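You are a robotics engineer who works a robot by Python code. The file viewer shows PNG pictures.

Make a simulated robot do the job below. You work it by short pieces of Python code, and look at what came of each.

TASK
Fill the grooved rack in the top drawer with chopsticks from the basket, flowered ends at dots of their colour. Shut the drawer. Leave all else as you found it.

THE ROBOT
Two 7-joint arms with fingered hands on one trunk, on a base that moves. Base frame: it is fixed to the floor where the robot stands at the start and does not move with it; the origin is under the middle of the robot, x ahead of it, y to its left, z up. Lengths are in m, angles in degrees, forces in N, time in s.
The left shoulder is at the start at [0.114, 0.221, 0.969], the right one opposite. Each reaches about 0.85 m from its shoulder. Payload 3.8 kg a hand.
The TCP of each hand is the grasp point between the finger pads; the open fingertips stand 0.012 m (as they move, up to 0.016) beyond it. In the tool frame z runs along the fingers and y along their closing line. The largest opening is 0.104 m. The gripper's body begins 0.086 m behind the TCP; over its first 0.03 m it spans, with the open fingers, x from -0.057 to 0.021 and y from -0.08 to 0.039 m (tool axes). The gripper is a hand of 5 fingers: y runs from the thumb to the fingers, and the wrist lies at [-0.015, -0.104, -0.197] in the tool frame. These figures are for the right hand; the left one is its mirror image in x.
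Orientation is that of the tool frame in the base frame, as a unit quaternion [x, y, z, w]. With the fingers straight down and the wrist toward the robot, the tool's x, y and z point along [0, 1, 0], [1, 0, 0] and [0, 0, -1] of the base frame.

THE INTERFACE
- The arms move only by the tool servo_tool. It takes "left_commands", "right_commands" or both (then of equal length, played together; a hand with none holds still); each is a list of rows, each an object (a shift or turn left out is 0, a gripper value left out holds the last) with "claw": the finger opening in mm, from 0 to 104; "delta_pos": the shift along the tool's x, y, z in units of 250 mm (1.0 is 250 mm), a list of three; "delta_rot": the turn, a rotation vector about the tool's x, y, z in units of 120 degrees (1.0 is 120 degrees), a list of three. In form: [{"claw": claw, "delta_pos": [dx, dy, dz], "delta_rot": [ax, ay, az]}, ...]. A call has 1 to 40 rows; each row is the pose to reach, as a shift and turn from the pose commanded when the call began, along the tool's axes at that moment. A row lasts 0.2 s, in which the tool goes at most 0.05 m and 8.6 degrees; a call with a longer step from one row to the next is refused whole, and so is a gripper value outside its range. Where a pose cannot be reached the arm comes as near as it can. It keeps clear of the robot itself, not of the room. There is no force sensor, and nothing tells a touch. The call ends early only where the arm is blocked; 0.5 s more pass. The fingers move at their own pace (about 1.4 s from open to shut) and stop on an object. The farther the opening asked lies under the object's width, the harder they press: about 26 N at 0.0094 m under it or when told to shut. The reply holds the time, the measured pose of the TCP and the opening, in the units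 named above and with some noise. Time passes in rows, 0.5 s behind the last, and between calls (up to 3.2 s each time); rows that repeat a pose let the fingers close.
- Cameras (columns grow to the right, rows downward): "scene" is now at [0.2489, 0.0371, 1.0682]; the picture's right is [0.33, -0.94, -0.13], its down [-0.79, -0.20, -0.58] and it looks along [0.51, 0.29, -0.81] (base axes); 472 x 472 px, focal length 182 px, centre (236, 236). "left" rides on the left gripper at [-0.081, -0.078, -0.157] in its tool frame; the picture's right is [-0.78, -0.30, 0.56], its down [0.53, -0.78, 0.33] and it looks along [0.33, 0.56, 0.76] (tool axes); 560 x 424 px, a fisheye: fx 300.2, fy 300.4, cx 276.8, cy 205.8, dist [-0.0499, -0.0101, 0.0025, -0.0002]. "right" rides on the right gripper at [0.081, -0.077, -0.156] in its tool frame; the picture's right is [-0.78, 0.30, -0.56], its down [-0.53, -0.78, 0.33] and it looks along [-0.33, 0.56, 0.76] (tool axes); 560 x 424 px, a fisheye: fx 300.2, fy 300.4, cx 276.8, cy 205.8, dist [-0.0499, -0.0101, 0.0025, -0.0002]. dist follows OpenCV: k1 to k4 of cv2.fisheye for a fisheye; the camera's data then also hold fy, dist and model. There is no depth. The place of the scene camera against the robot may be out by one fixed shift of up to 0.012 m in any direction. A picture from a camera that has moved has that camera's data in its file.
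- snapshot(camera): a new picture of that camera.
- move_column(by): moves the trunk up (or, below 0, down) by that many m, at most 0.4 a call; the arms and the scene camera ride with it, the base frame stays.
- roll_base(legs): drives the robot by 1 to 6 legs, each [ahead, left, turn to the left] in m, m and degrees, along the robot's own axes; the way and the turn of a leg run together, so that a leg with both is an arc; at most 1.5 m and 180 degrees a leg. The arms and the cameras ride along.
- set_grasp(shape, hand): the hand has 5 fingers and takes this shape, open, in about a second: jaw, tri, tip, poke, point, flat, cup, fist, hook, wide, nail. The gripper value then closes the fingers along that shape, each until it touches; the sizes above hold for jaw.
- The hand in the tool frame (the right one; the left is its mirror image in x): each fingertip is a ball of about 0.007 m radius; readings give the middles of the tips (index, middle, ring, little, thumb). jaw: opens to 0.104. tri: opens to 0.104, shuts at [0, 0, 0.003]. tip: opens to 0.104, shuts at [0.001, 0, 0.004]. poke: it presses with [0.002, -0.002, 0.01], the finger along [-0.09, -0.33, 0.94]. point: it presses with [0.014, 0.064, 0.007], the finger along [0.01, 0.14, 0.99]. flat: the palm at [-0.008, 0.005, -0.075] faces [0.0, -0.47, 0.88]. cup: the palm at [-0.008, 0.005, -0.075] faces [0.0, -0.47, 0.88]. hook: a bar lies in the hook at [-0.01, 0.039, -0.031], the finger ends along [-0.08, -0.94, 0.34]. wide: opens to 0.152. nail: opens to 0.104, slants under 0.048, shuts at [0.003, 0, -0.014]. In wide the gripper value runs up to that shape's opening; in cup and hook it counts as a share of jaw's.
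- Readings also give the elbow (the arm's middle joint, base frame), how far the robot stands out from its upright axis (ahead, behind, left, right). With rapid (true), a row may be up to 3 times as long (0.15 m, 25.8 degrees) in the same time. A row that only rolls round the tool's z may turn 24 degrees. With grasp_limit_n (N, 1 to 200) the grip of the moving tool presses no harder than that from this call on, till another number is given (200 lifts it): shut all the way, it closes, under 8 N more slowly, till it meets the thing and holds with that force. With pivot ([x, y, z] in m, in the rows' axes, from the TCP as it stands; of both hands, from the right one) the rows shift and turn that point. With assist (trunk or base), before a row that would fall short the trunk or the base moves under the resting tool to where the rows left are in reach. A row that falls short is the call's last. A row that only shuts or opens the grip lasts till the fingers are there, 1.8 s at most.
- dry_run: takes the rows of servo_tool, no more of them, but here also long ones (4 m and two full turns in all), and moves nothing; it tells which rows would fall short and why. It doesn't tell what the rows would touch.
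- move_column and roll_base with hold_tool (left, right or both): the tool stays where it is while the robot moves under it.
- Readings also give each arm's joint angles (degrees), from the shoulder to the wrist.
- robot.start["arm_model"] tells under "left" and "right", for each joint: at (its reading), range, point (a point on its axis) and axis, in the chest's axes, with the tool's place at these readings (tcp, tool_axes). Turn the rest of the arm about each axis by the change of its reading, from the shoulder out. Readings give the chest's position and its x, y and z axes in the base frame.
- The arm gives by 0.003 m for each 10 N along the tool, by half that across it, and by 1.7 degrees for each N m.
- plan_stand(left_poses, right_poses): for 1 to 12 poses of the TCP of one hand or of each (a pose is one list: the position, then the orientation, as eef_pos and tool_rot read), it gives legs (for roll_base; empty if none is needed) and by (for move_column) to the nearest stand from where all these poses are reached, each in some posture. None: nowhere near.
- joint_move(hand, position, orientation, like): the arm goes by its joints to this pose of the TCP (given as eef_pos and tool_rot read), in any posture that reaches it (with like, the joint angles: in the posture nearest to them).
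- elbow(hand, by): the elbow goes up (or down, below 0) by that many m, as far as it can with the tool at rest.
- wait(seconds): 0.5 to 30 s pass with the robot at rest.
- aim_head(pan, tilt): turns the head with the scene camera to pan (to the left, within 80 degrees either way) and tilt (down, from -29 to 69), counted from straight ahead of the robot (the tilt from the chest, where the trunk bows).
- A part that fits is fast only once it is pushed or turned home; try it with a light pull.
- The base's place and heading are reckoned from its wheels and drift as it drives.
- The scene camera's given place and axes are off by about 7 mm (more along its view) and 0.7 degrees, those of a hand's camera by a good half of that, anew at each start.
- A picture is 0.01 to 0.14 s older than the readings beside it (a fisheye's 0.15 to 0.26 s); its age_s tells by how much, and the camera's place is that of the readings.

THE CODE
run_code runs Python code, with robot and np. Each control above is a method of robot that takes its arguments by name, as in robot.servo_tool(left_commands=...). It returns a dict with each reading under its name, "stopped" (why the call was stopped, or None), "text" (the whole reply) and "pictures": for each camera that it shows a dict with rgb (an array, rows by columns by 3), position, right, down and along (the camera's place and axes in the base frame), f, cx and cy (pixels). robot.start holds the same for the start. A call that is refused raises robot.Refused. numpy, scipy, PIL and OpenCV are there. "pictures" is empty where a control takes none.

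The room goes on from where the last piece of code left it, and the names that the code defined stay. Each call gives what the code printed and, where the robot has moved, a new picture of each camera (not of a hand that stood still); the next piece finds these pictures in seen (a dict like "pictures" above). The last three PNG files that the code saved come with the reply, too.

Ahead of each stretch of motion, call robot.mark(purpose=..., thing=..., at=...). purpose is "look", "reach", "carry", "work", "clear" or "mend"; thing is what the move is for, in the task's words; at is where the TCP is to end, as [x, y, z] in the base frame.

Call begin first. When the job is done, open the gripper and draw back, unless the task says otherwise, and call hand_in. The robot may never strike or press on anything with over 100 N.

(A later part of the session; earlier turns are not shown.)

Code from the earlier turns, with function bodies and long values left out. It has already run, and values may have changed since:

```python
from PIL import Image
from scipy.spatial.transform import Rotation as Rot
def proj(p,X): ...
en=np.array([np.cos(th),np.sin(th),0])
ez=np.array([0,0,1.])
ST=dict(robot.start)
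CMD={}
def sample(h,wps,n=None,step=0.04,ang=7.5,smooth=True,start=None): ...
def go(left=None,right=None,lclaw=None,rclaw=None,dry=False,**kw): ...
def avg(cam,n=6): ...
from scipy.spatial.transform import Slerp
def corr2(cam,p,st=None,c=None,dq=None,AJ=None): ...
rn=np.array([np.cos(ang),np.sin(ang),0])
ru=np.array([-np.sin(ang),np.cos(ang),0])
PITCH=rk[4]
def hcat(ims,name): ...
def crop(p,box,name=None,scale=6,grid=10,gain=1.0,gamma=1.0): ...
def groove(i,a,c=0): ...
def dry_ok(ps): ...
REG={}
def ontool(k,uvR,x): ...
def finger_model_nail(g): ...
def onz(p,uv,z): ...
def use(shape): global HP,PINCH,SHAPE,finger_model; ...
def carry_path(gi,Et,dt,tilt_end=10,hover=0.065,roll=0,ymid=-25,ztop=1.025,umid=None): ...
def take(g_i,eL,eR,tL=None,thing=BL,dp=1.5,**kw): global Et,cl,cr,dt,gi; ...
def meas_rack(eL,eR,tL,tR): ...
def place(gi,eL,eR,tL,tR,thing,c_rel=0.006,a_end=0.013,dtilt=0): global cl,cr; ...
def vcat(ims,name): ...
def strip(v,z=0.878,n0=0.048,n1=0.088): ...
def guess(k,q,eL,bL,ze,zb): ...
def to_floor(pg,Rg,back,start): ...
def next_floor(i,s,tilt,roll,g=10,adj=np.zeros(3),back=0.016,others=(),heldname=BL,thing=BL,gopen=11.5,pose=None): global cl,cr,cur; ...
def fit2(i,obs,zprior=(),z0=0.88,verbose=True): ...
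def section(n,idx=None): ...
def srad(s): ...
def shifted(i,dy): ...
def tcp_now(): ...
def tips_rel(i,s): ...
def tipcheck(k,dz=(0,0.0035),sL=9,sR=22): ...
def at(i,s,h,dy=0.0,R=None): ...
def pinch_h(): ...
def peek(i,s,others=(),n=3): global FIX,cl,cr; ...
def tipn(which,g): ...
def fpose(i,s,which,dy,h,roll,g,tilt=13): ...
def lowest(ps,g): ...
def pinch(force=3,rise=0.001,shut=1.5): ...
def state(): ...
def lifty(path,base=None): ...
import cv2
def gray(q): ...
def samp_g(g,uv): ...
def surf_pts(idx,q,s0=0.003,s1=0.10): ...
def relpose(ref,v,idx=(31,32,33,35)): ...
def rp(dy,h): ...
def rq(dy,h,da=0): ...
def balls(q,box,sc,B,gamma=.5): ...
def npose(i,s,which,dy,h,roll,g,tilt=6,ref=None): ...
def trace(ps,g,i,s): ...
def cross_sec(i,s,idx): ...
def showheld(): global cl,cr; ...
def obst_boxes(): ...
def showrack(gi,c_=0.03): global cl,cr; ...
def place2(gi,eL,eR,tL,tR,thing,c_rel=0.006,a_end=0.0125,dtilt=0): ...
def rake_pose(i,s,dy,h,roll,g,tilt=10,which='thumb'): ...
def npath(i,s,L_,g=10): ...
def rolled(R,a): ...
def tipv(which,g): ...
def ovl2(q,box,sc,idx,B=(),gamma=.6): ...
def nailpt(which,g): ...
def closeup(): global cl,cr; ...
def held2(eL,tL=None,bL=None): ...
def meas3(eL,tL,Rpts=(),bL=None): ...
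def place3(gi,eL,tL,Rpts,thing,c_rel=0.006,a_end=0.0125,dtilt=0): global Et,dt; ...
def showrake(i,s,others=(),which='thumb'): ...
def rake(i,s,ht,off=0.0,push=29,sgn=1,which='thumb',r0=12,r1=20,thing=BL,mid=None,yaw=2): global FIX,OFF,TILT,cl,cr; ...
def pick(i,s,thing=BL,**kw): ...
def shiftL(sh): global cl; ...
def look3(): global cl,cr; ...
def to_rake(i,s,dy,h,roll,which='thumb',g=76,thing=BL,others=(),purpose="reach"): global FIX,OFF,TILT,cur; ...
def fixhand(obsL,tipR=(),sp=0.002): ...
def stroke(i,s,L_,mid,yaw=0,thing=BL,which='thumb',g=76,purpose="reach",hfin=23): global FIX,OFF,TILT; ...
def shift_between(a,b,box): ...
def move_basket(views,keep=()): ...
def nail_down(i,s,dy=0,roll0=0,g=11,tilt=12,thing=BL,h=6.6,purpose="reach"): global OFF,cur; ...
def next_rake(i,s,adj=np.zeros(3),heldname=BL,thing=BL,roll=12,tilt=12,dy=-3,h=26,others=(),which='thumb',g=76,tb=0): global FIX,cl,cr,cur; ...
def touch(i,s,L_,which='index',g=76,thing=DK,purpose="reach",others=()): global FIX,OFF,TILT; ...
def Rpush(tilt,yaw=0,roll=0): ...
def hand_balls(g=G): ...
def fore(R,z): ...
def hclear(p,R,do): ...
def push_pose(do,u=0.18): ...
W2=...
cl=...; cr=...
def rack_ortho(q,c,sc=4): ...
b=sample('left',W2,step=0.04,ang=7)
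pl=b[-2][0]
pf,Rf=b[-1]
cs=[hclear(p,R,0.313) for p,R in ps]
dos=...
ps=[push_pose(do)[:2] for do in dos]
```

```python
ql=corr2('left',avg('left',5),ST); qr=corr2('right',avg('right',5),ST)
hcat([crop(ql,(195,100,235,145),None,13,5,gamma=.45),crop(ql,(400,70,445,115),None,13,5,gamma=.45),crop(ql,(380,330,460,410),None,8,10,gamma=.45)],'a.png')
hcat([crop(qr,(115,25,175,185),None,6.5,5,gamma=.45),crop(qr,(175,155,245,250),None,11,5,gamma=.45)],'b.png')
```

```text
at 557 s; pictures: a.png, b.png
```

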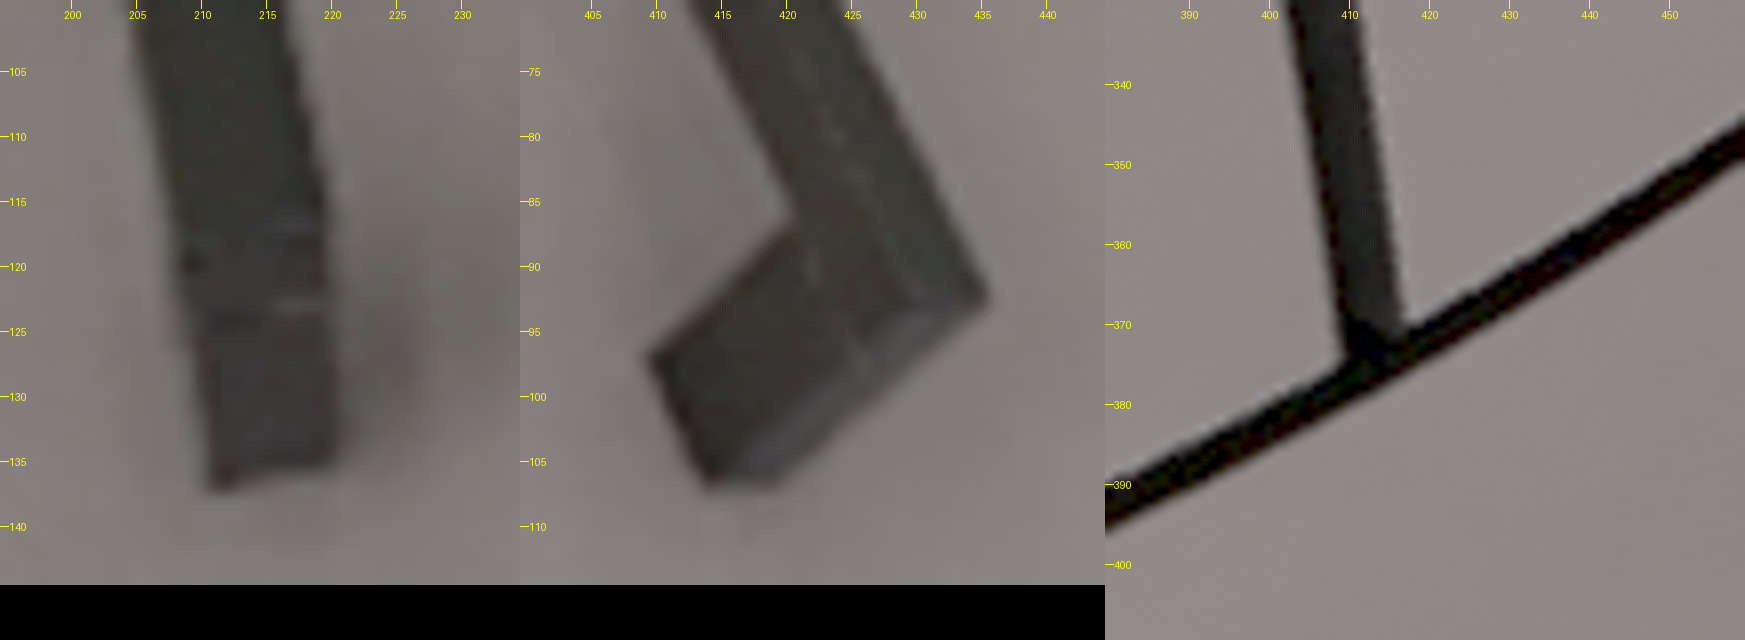

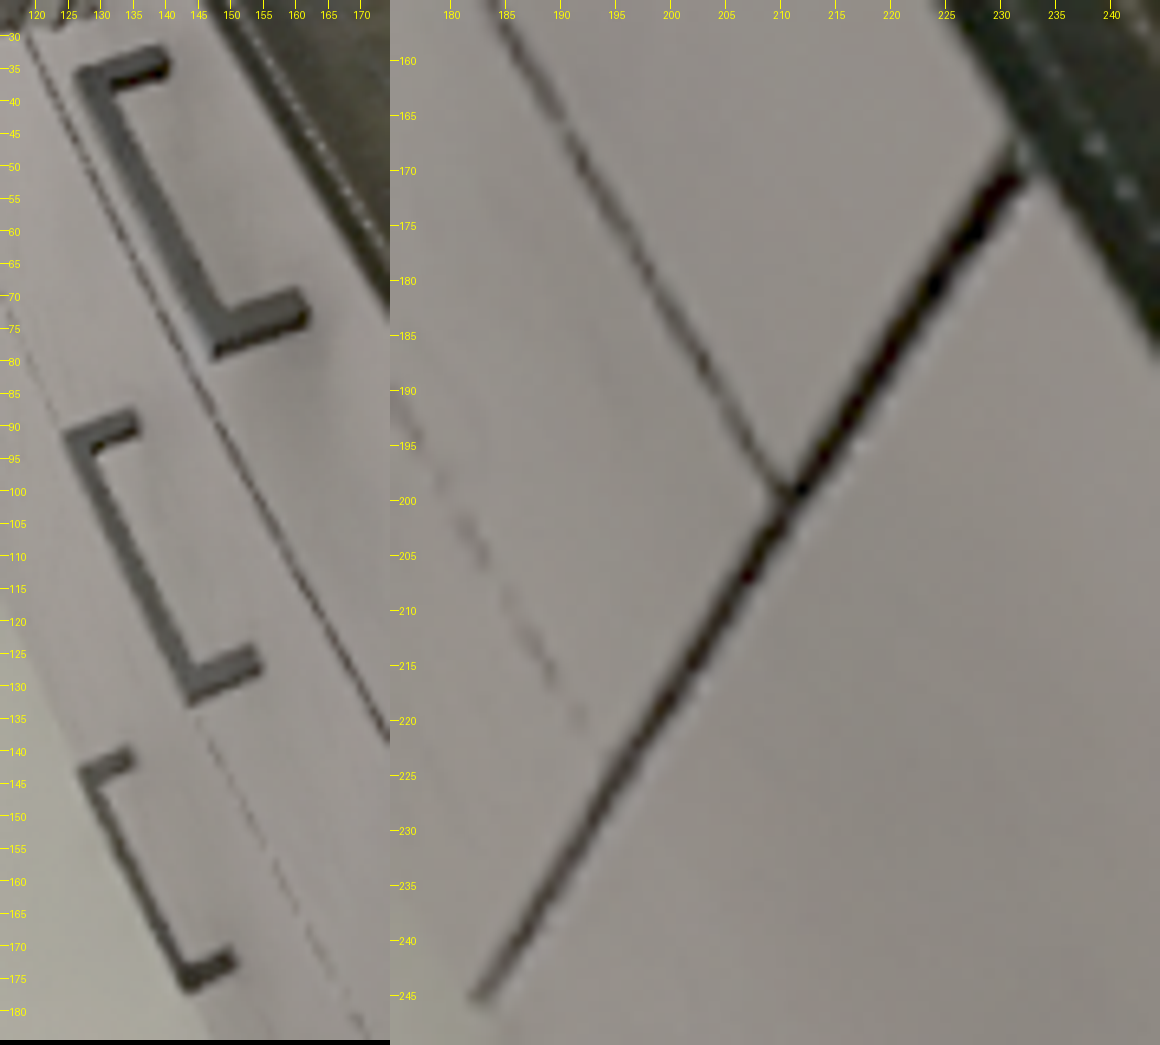

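```python
p0,R0=CMD['left']; pf=p0-en*0.14+ez*0.04; Rf=Rpush(42,22); sl=Slerp([0,1],Rot.concatenate([R0,Rf]))
ps=[(p0-en*0.14*a+ez*0.04*b,sl(b)) for a,b in[(0.08,0),(0.28,0.12),(0.55,0.42),(0.8,0.75),(0.95,0.94),(1,1)]]
print([hclear(p,R,0)['counter'] for p,R in ps])
if dry_ok(ps):
    robot.mark(purpose="clear",thing="top drawer",at=list(pf)); go(left=ps,lclaw=[None]+[104]*5); state()
    q3=avg('scene',4); q=avg('left',3); q2=avg('right',3)
    Image.fromarray(cv2.resize((255*(q3['rgb']/255.)**0.7).astype(np.uint8),None,fx=3,fy=3,interpolation=cv2.INTER_CUBIC)).save('a.png')
    hcat([crop(q,(60,0,540,424),None,2,40,gamma=.5),crop(q2,(80,0,440,260),None,2.7,40,gamma=.5)],'b.png')
```

```text
[0.034, 0.049, 0.077, 0.107, 0.126, 0.132]
t 558.5 stopped None
  left [0.2922, 0.5131, 0.7664] [0.893, 0.273, 0.343, -0.105] gap 0.0953 q [-39.5, 8.8, 52.7, 92.0, 95.8, -57.0, -143.4] elb [-0.0633, 0.2977, 1.0398]
  right [0.4724, -0.1024, 1.0181] [0.402, 0.91, -0.034, -0.091] gap 0.1038 q [83.4, 44.2, -86.6, 109.2, -97.6, 59.4, -162.6] elb [0.241, -0.4444, 1.2317]
  err left [-0.5507 -0.2314  1.2083] 0.03
z 0.7664 gap 95.3 apart 114.5 [[0.9, 54.8, 2.7], [0.3, -59.7, 1.6], [8.5, -3.4, -46.6]]
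at 564 s; pictures: scene, left, a.png, b.png
```

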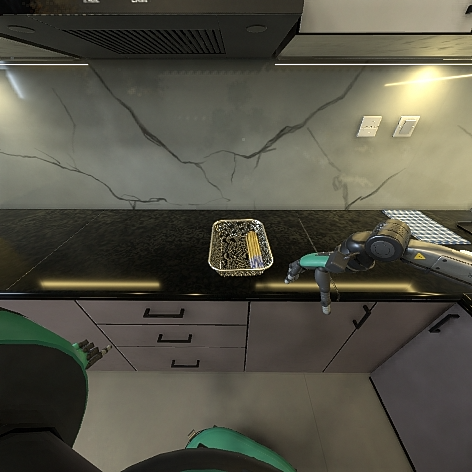

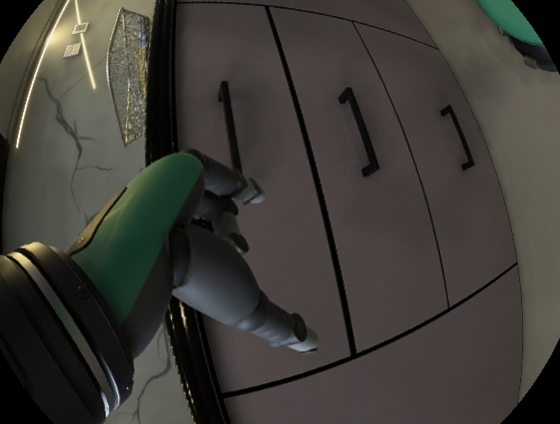

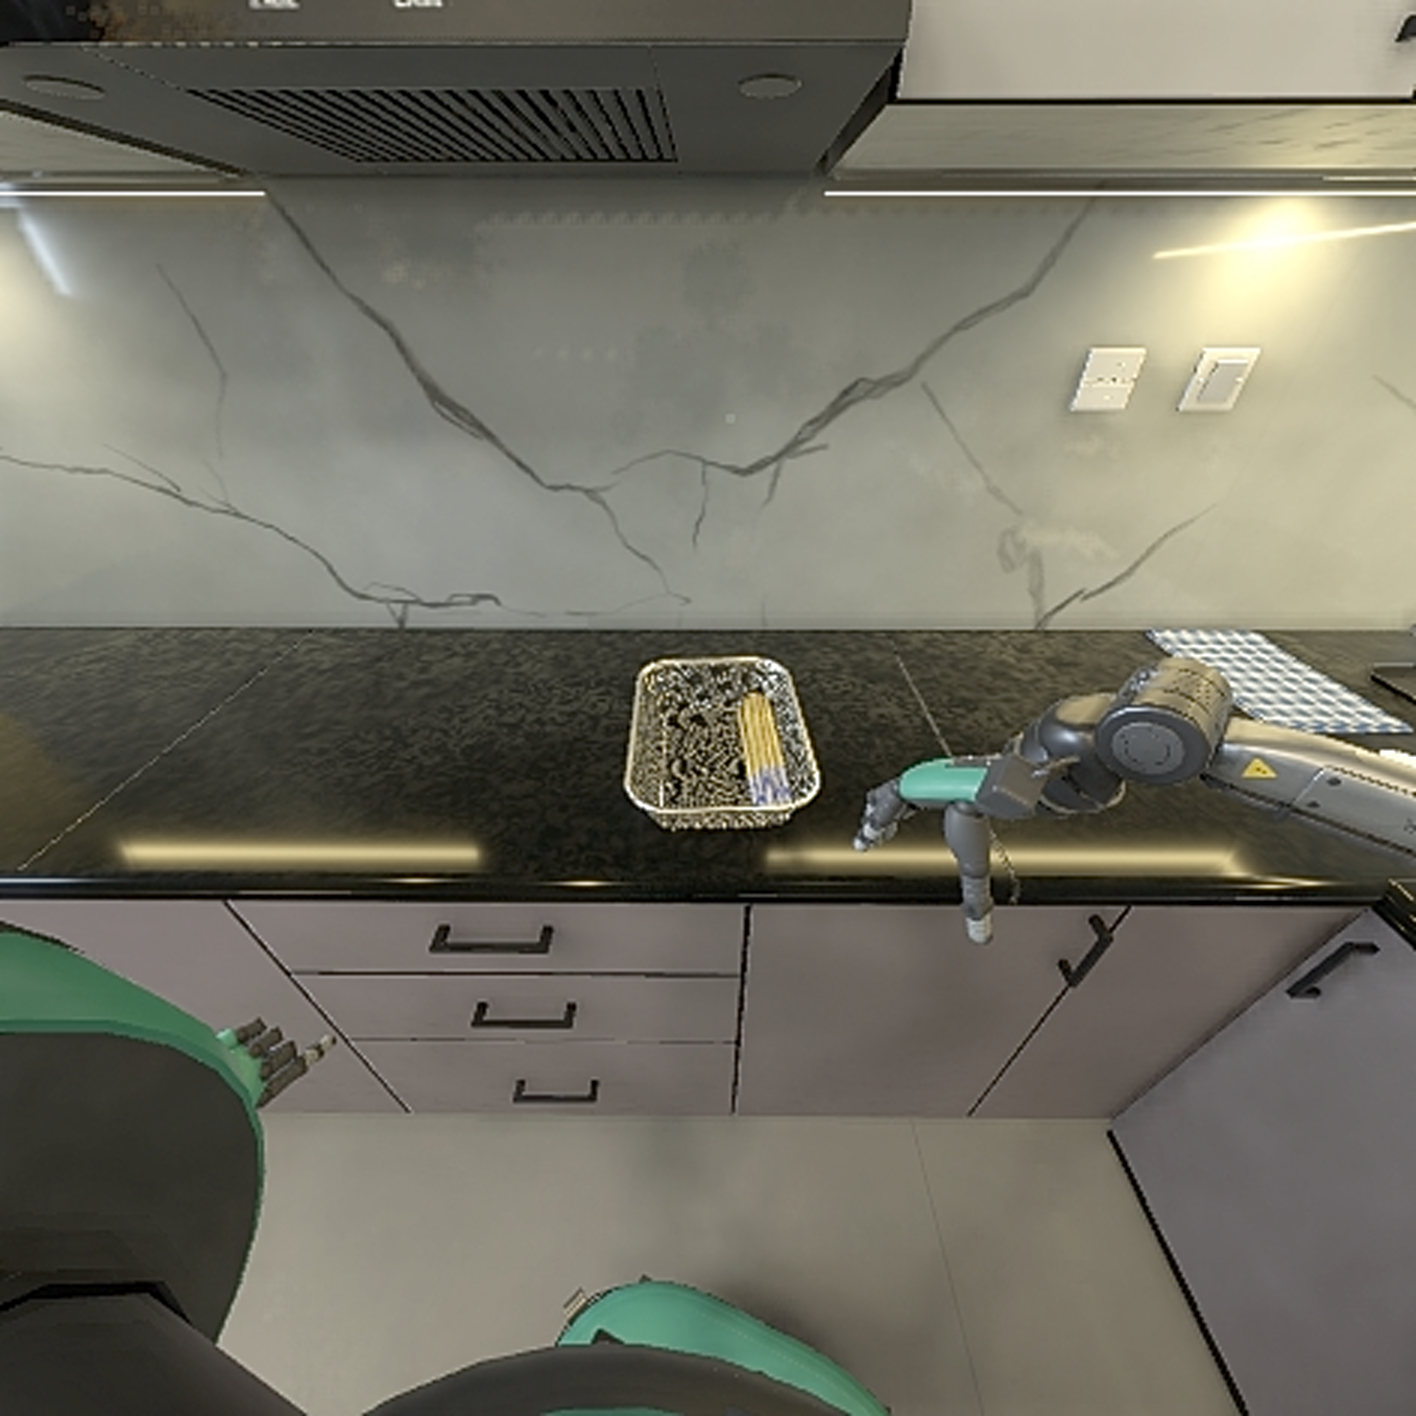

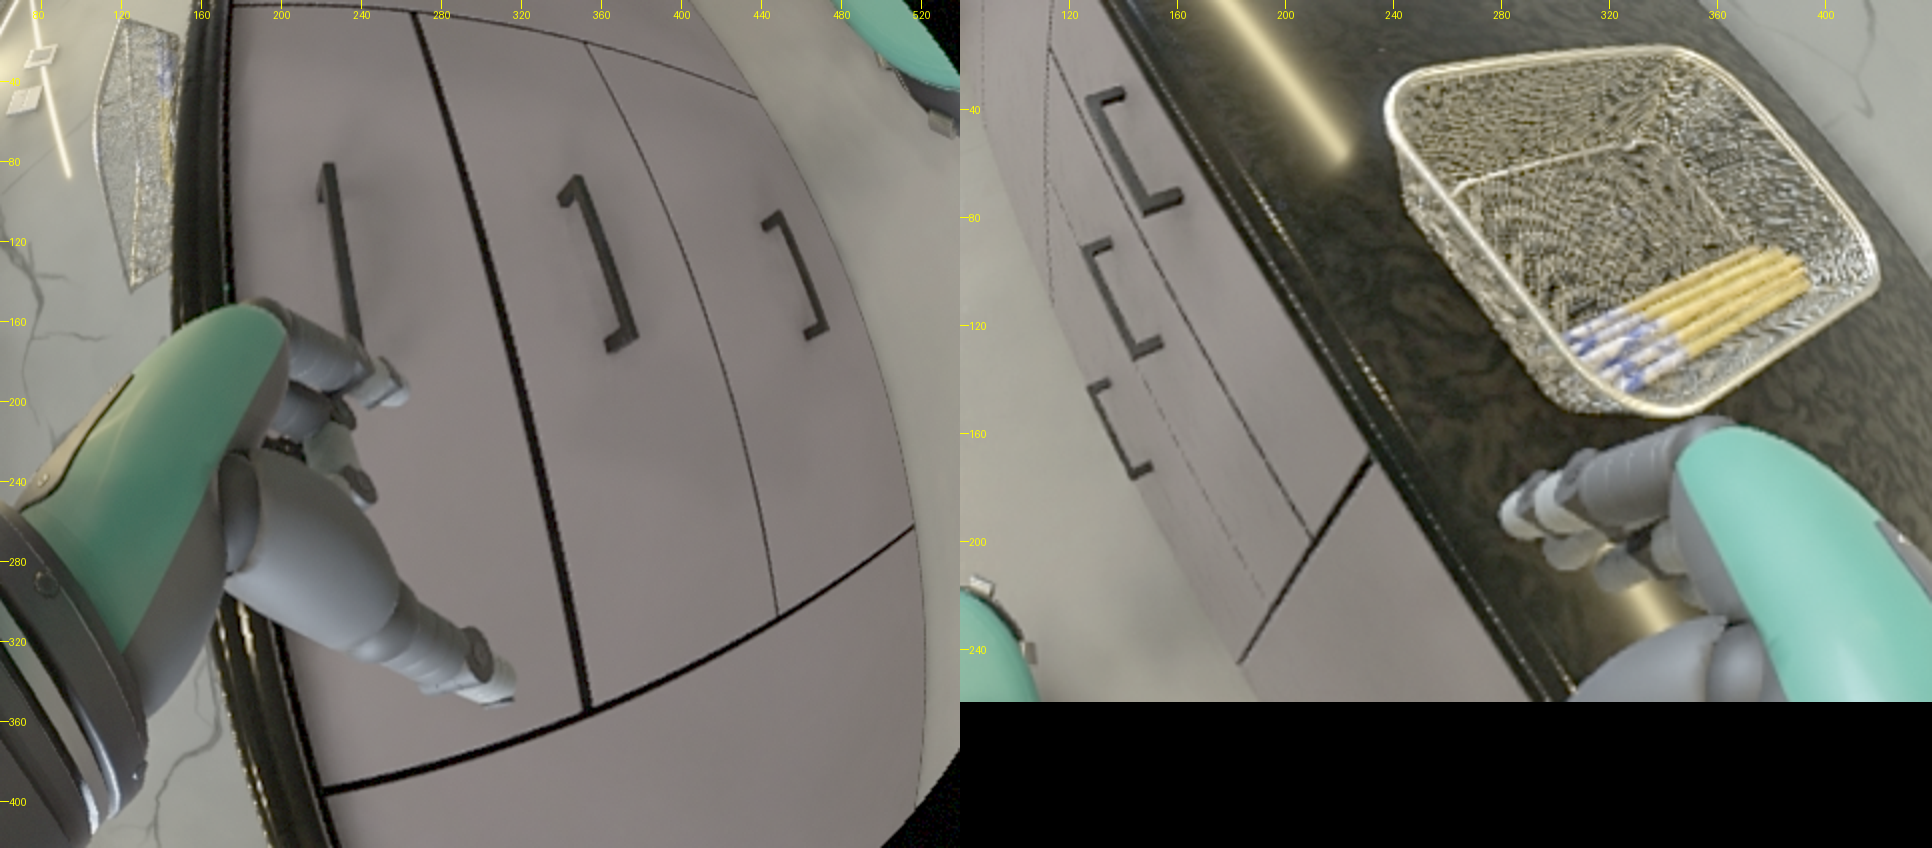

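Request:
hand_in()

```text
Handed in.
```

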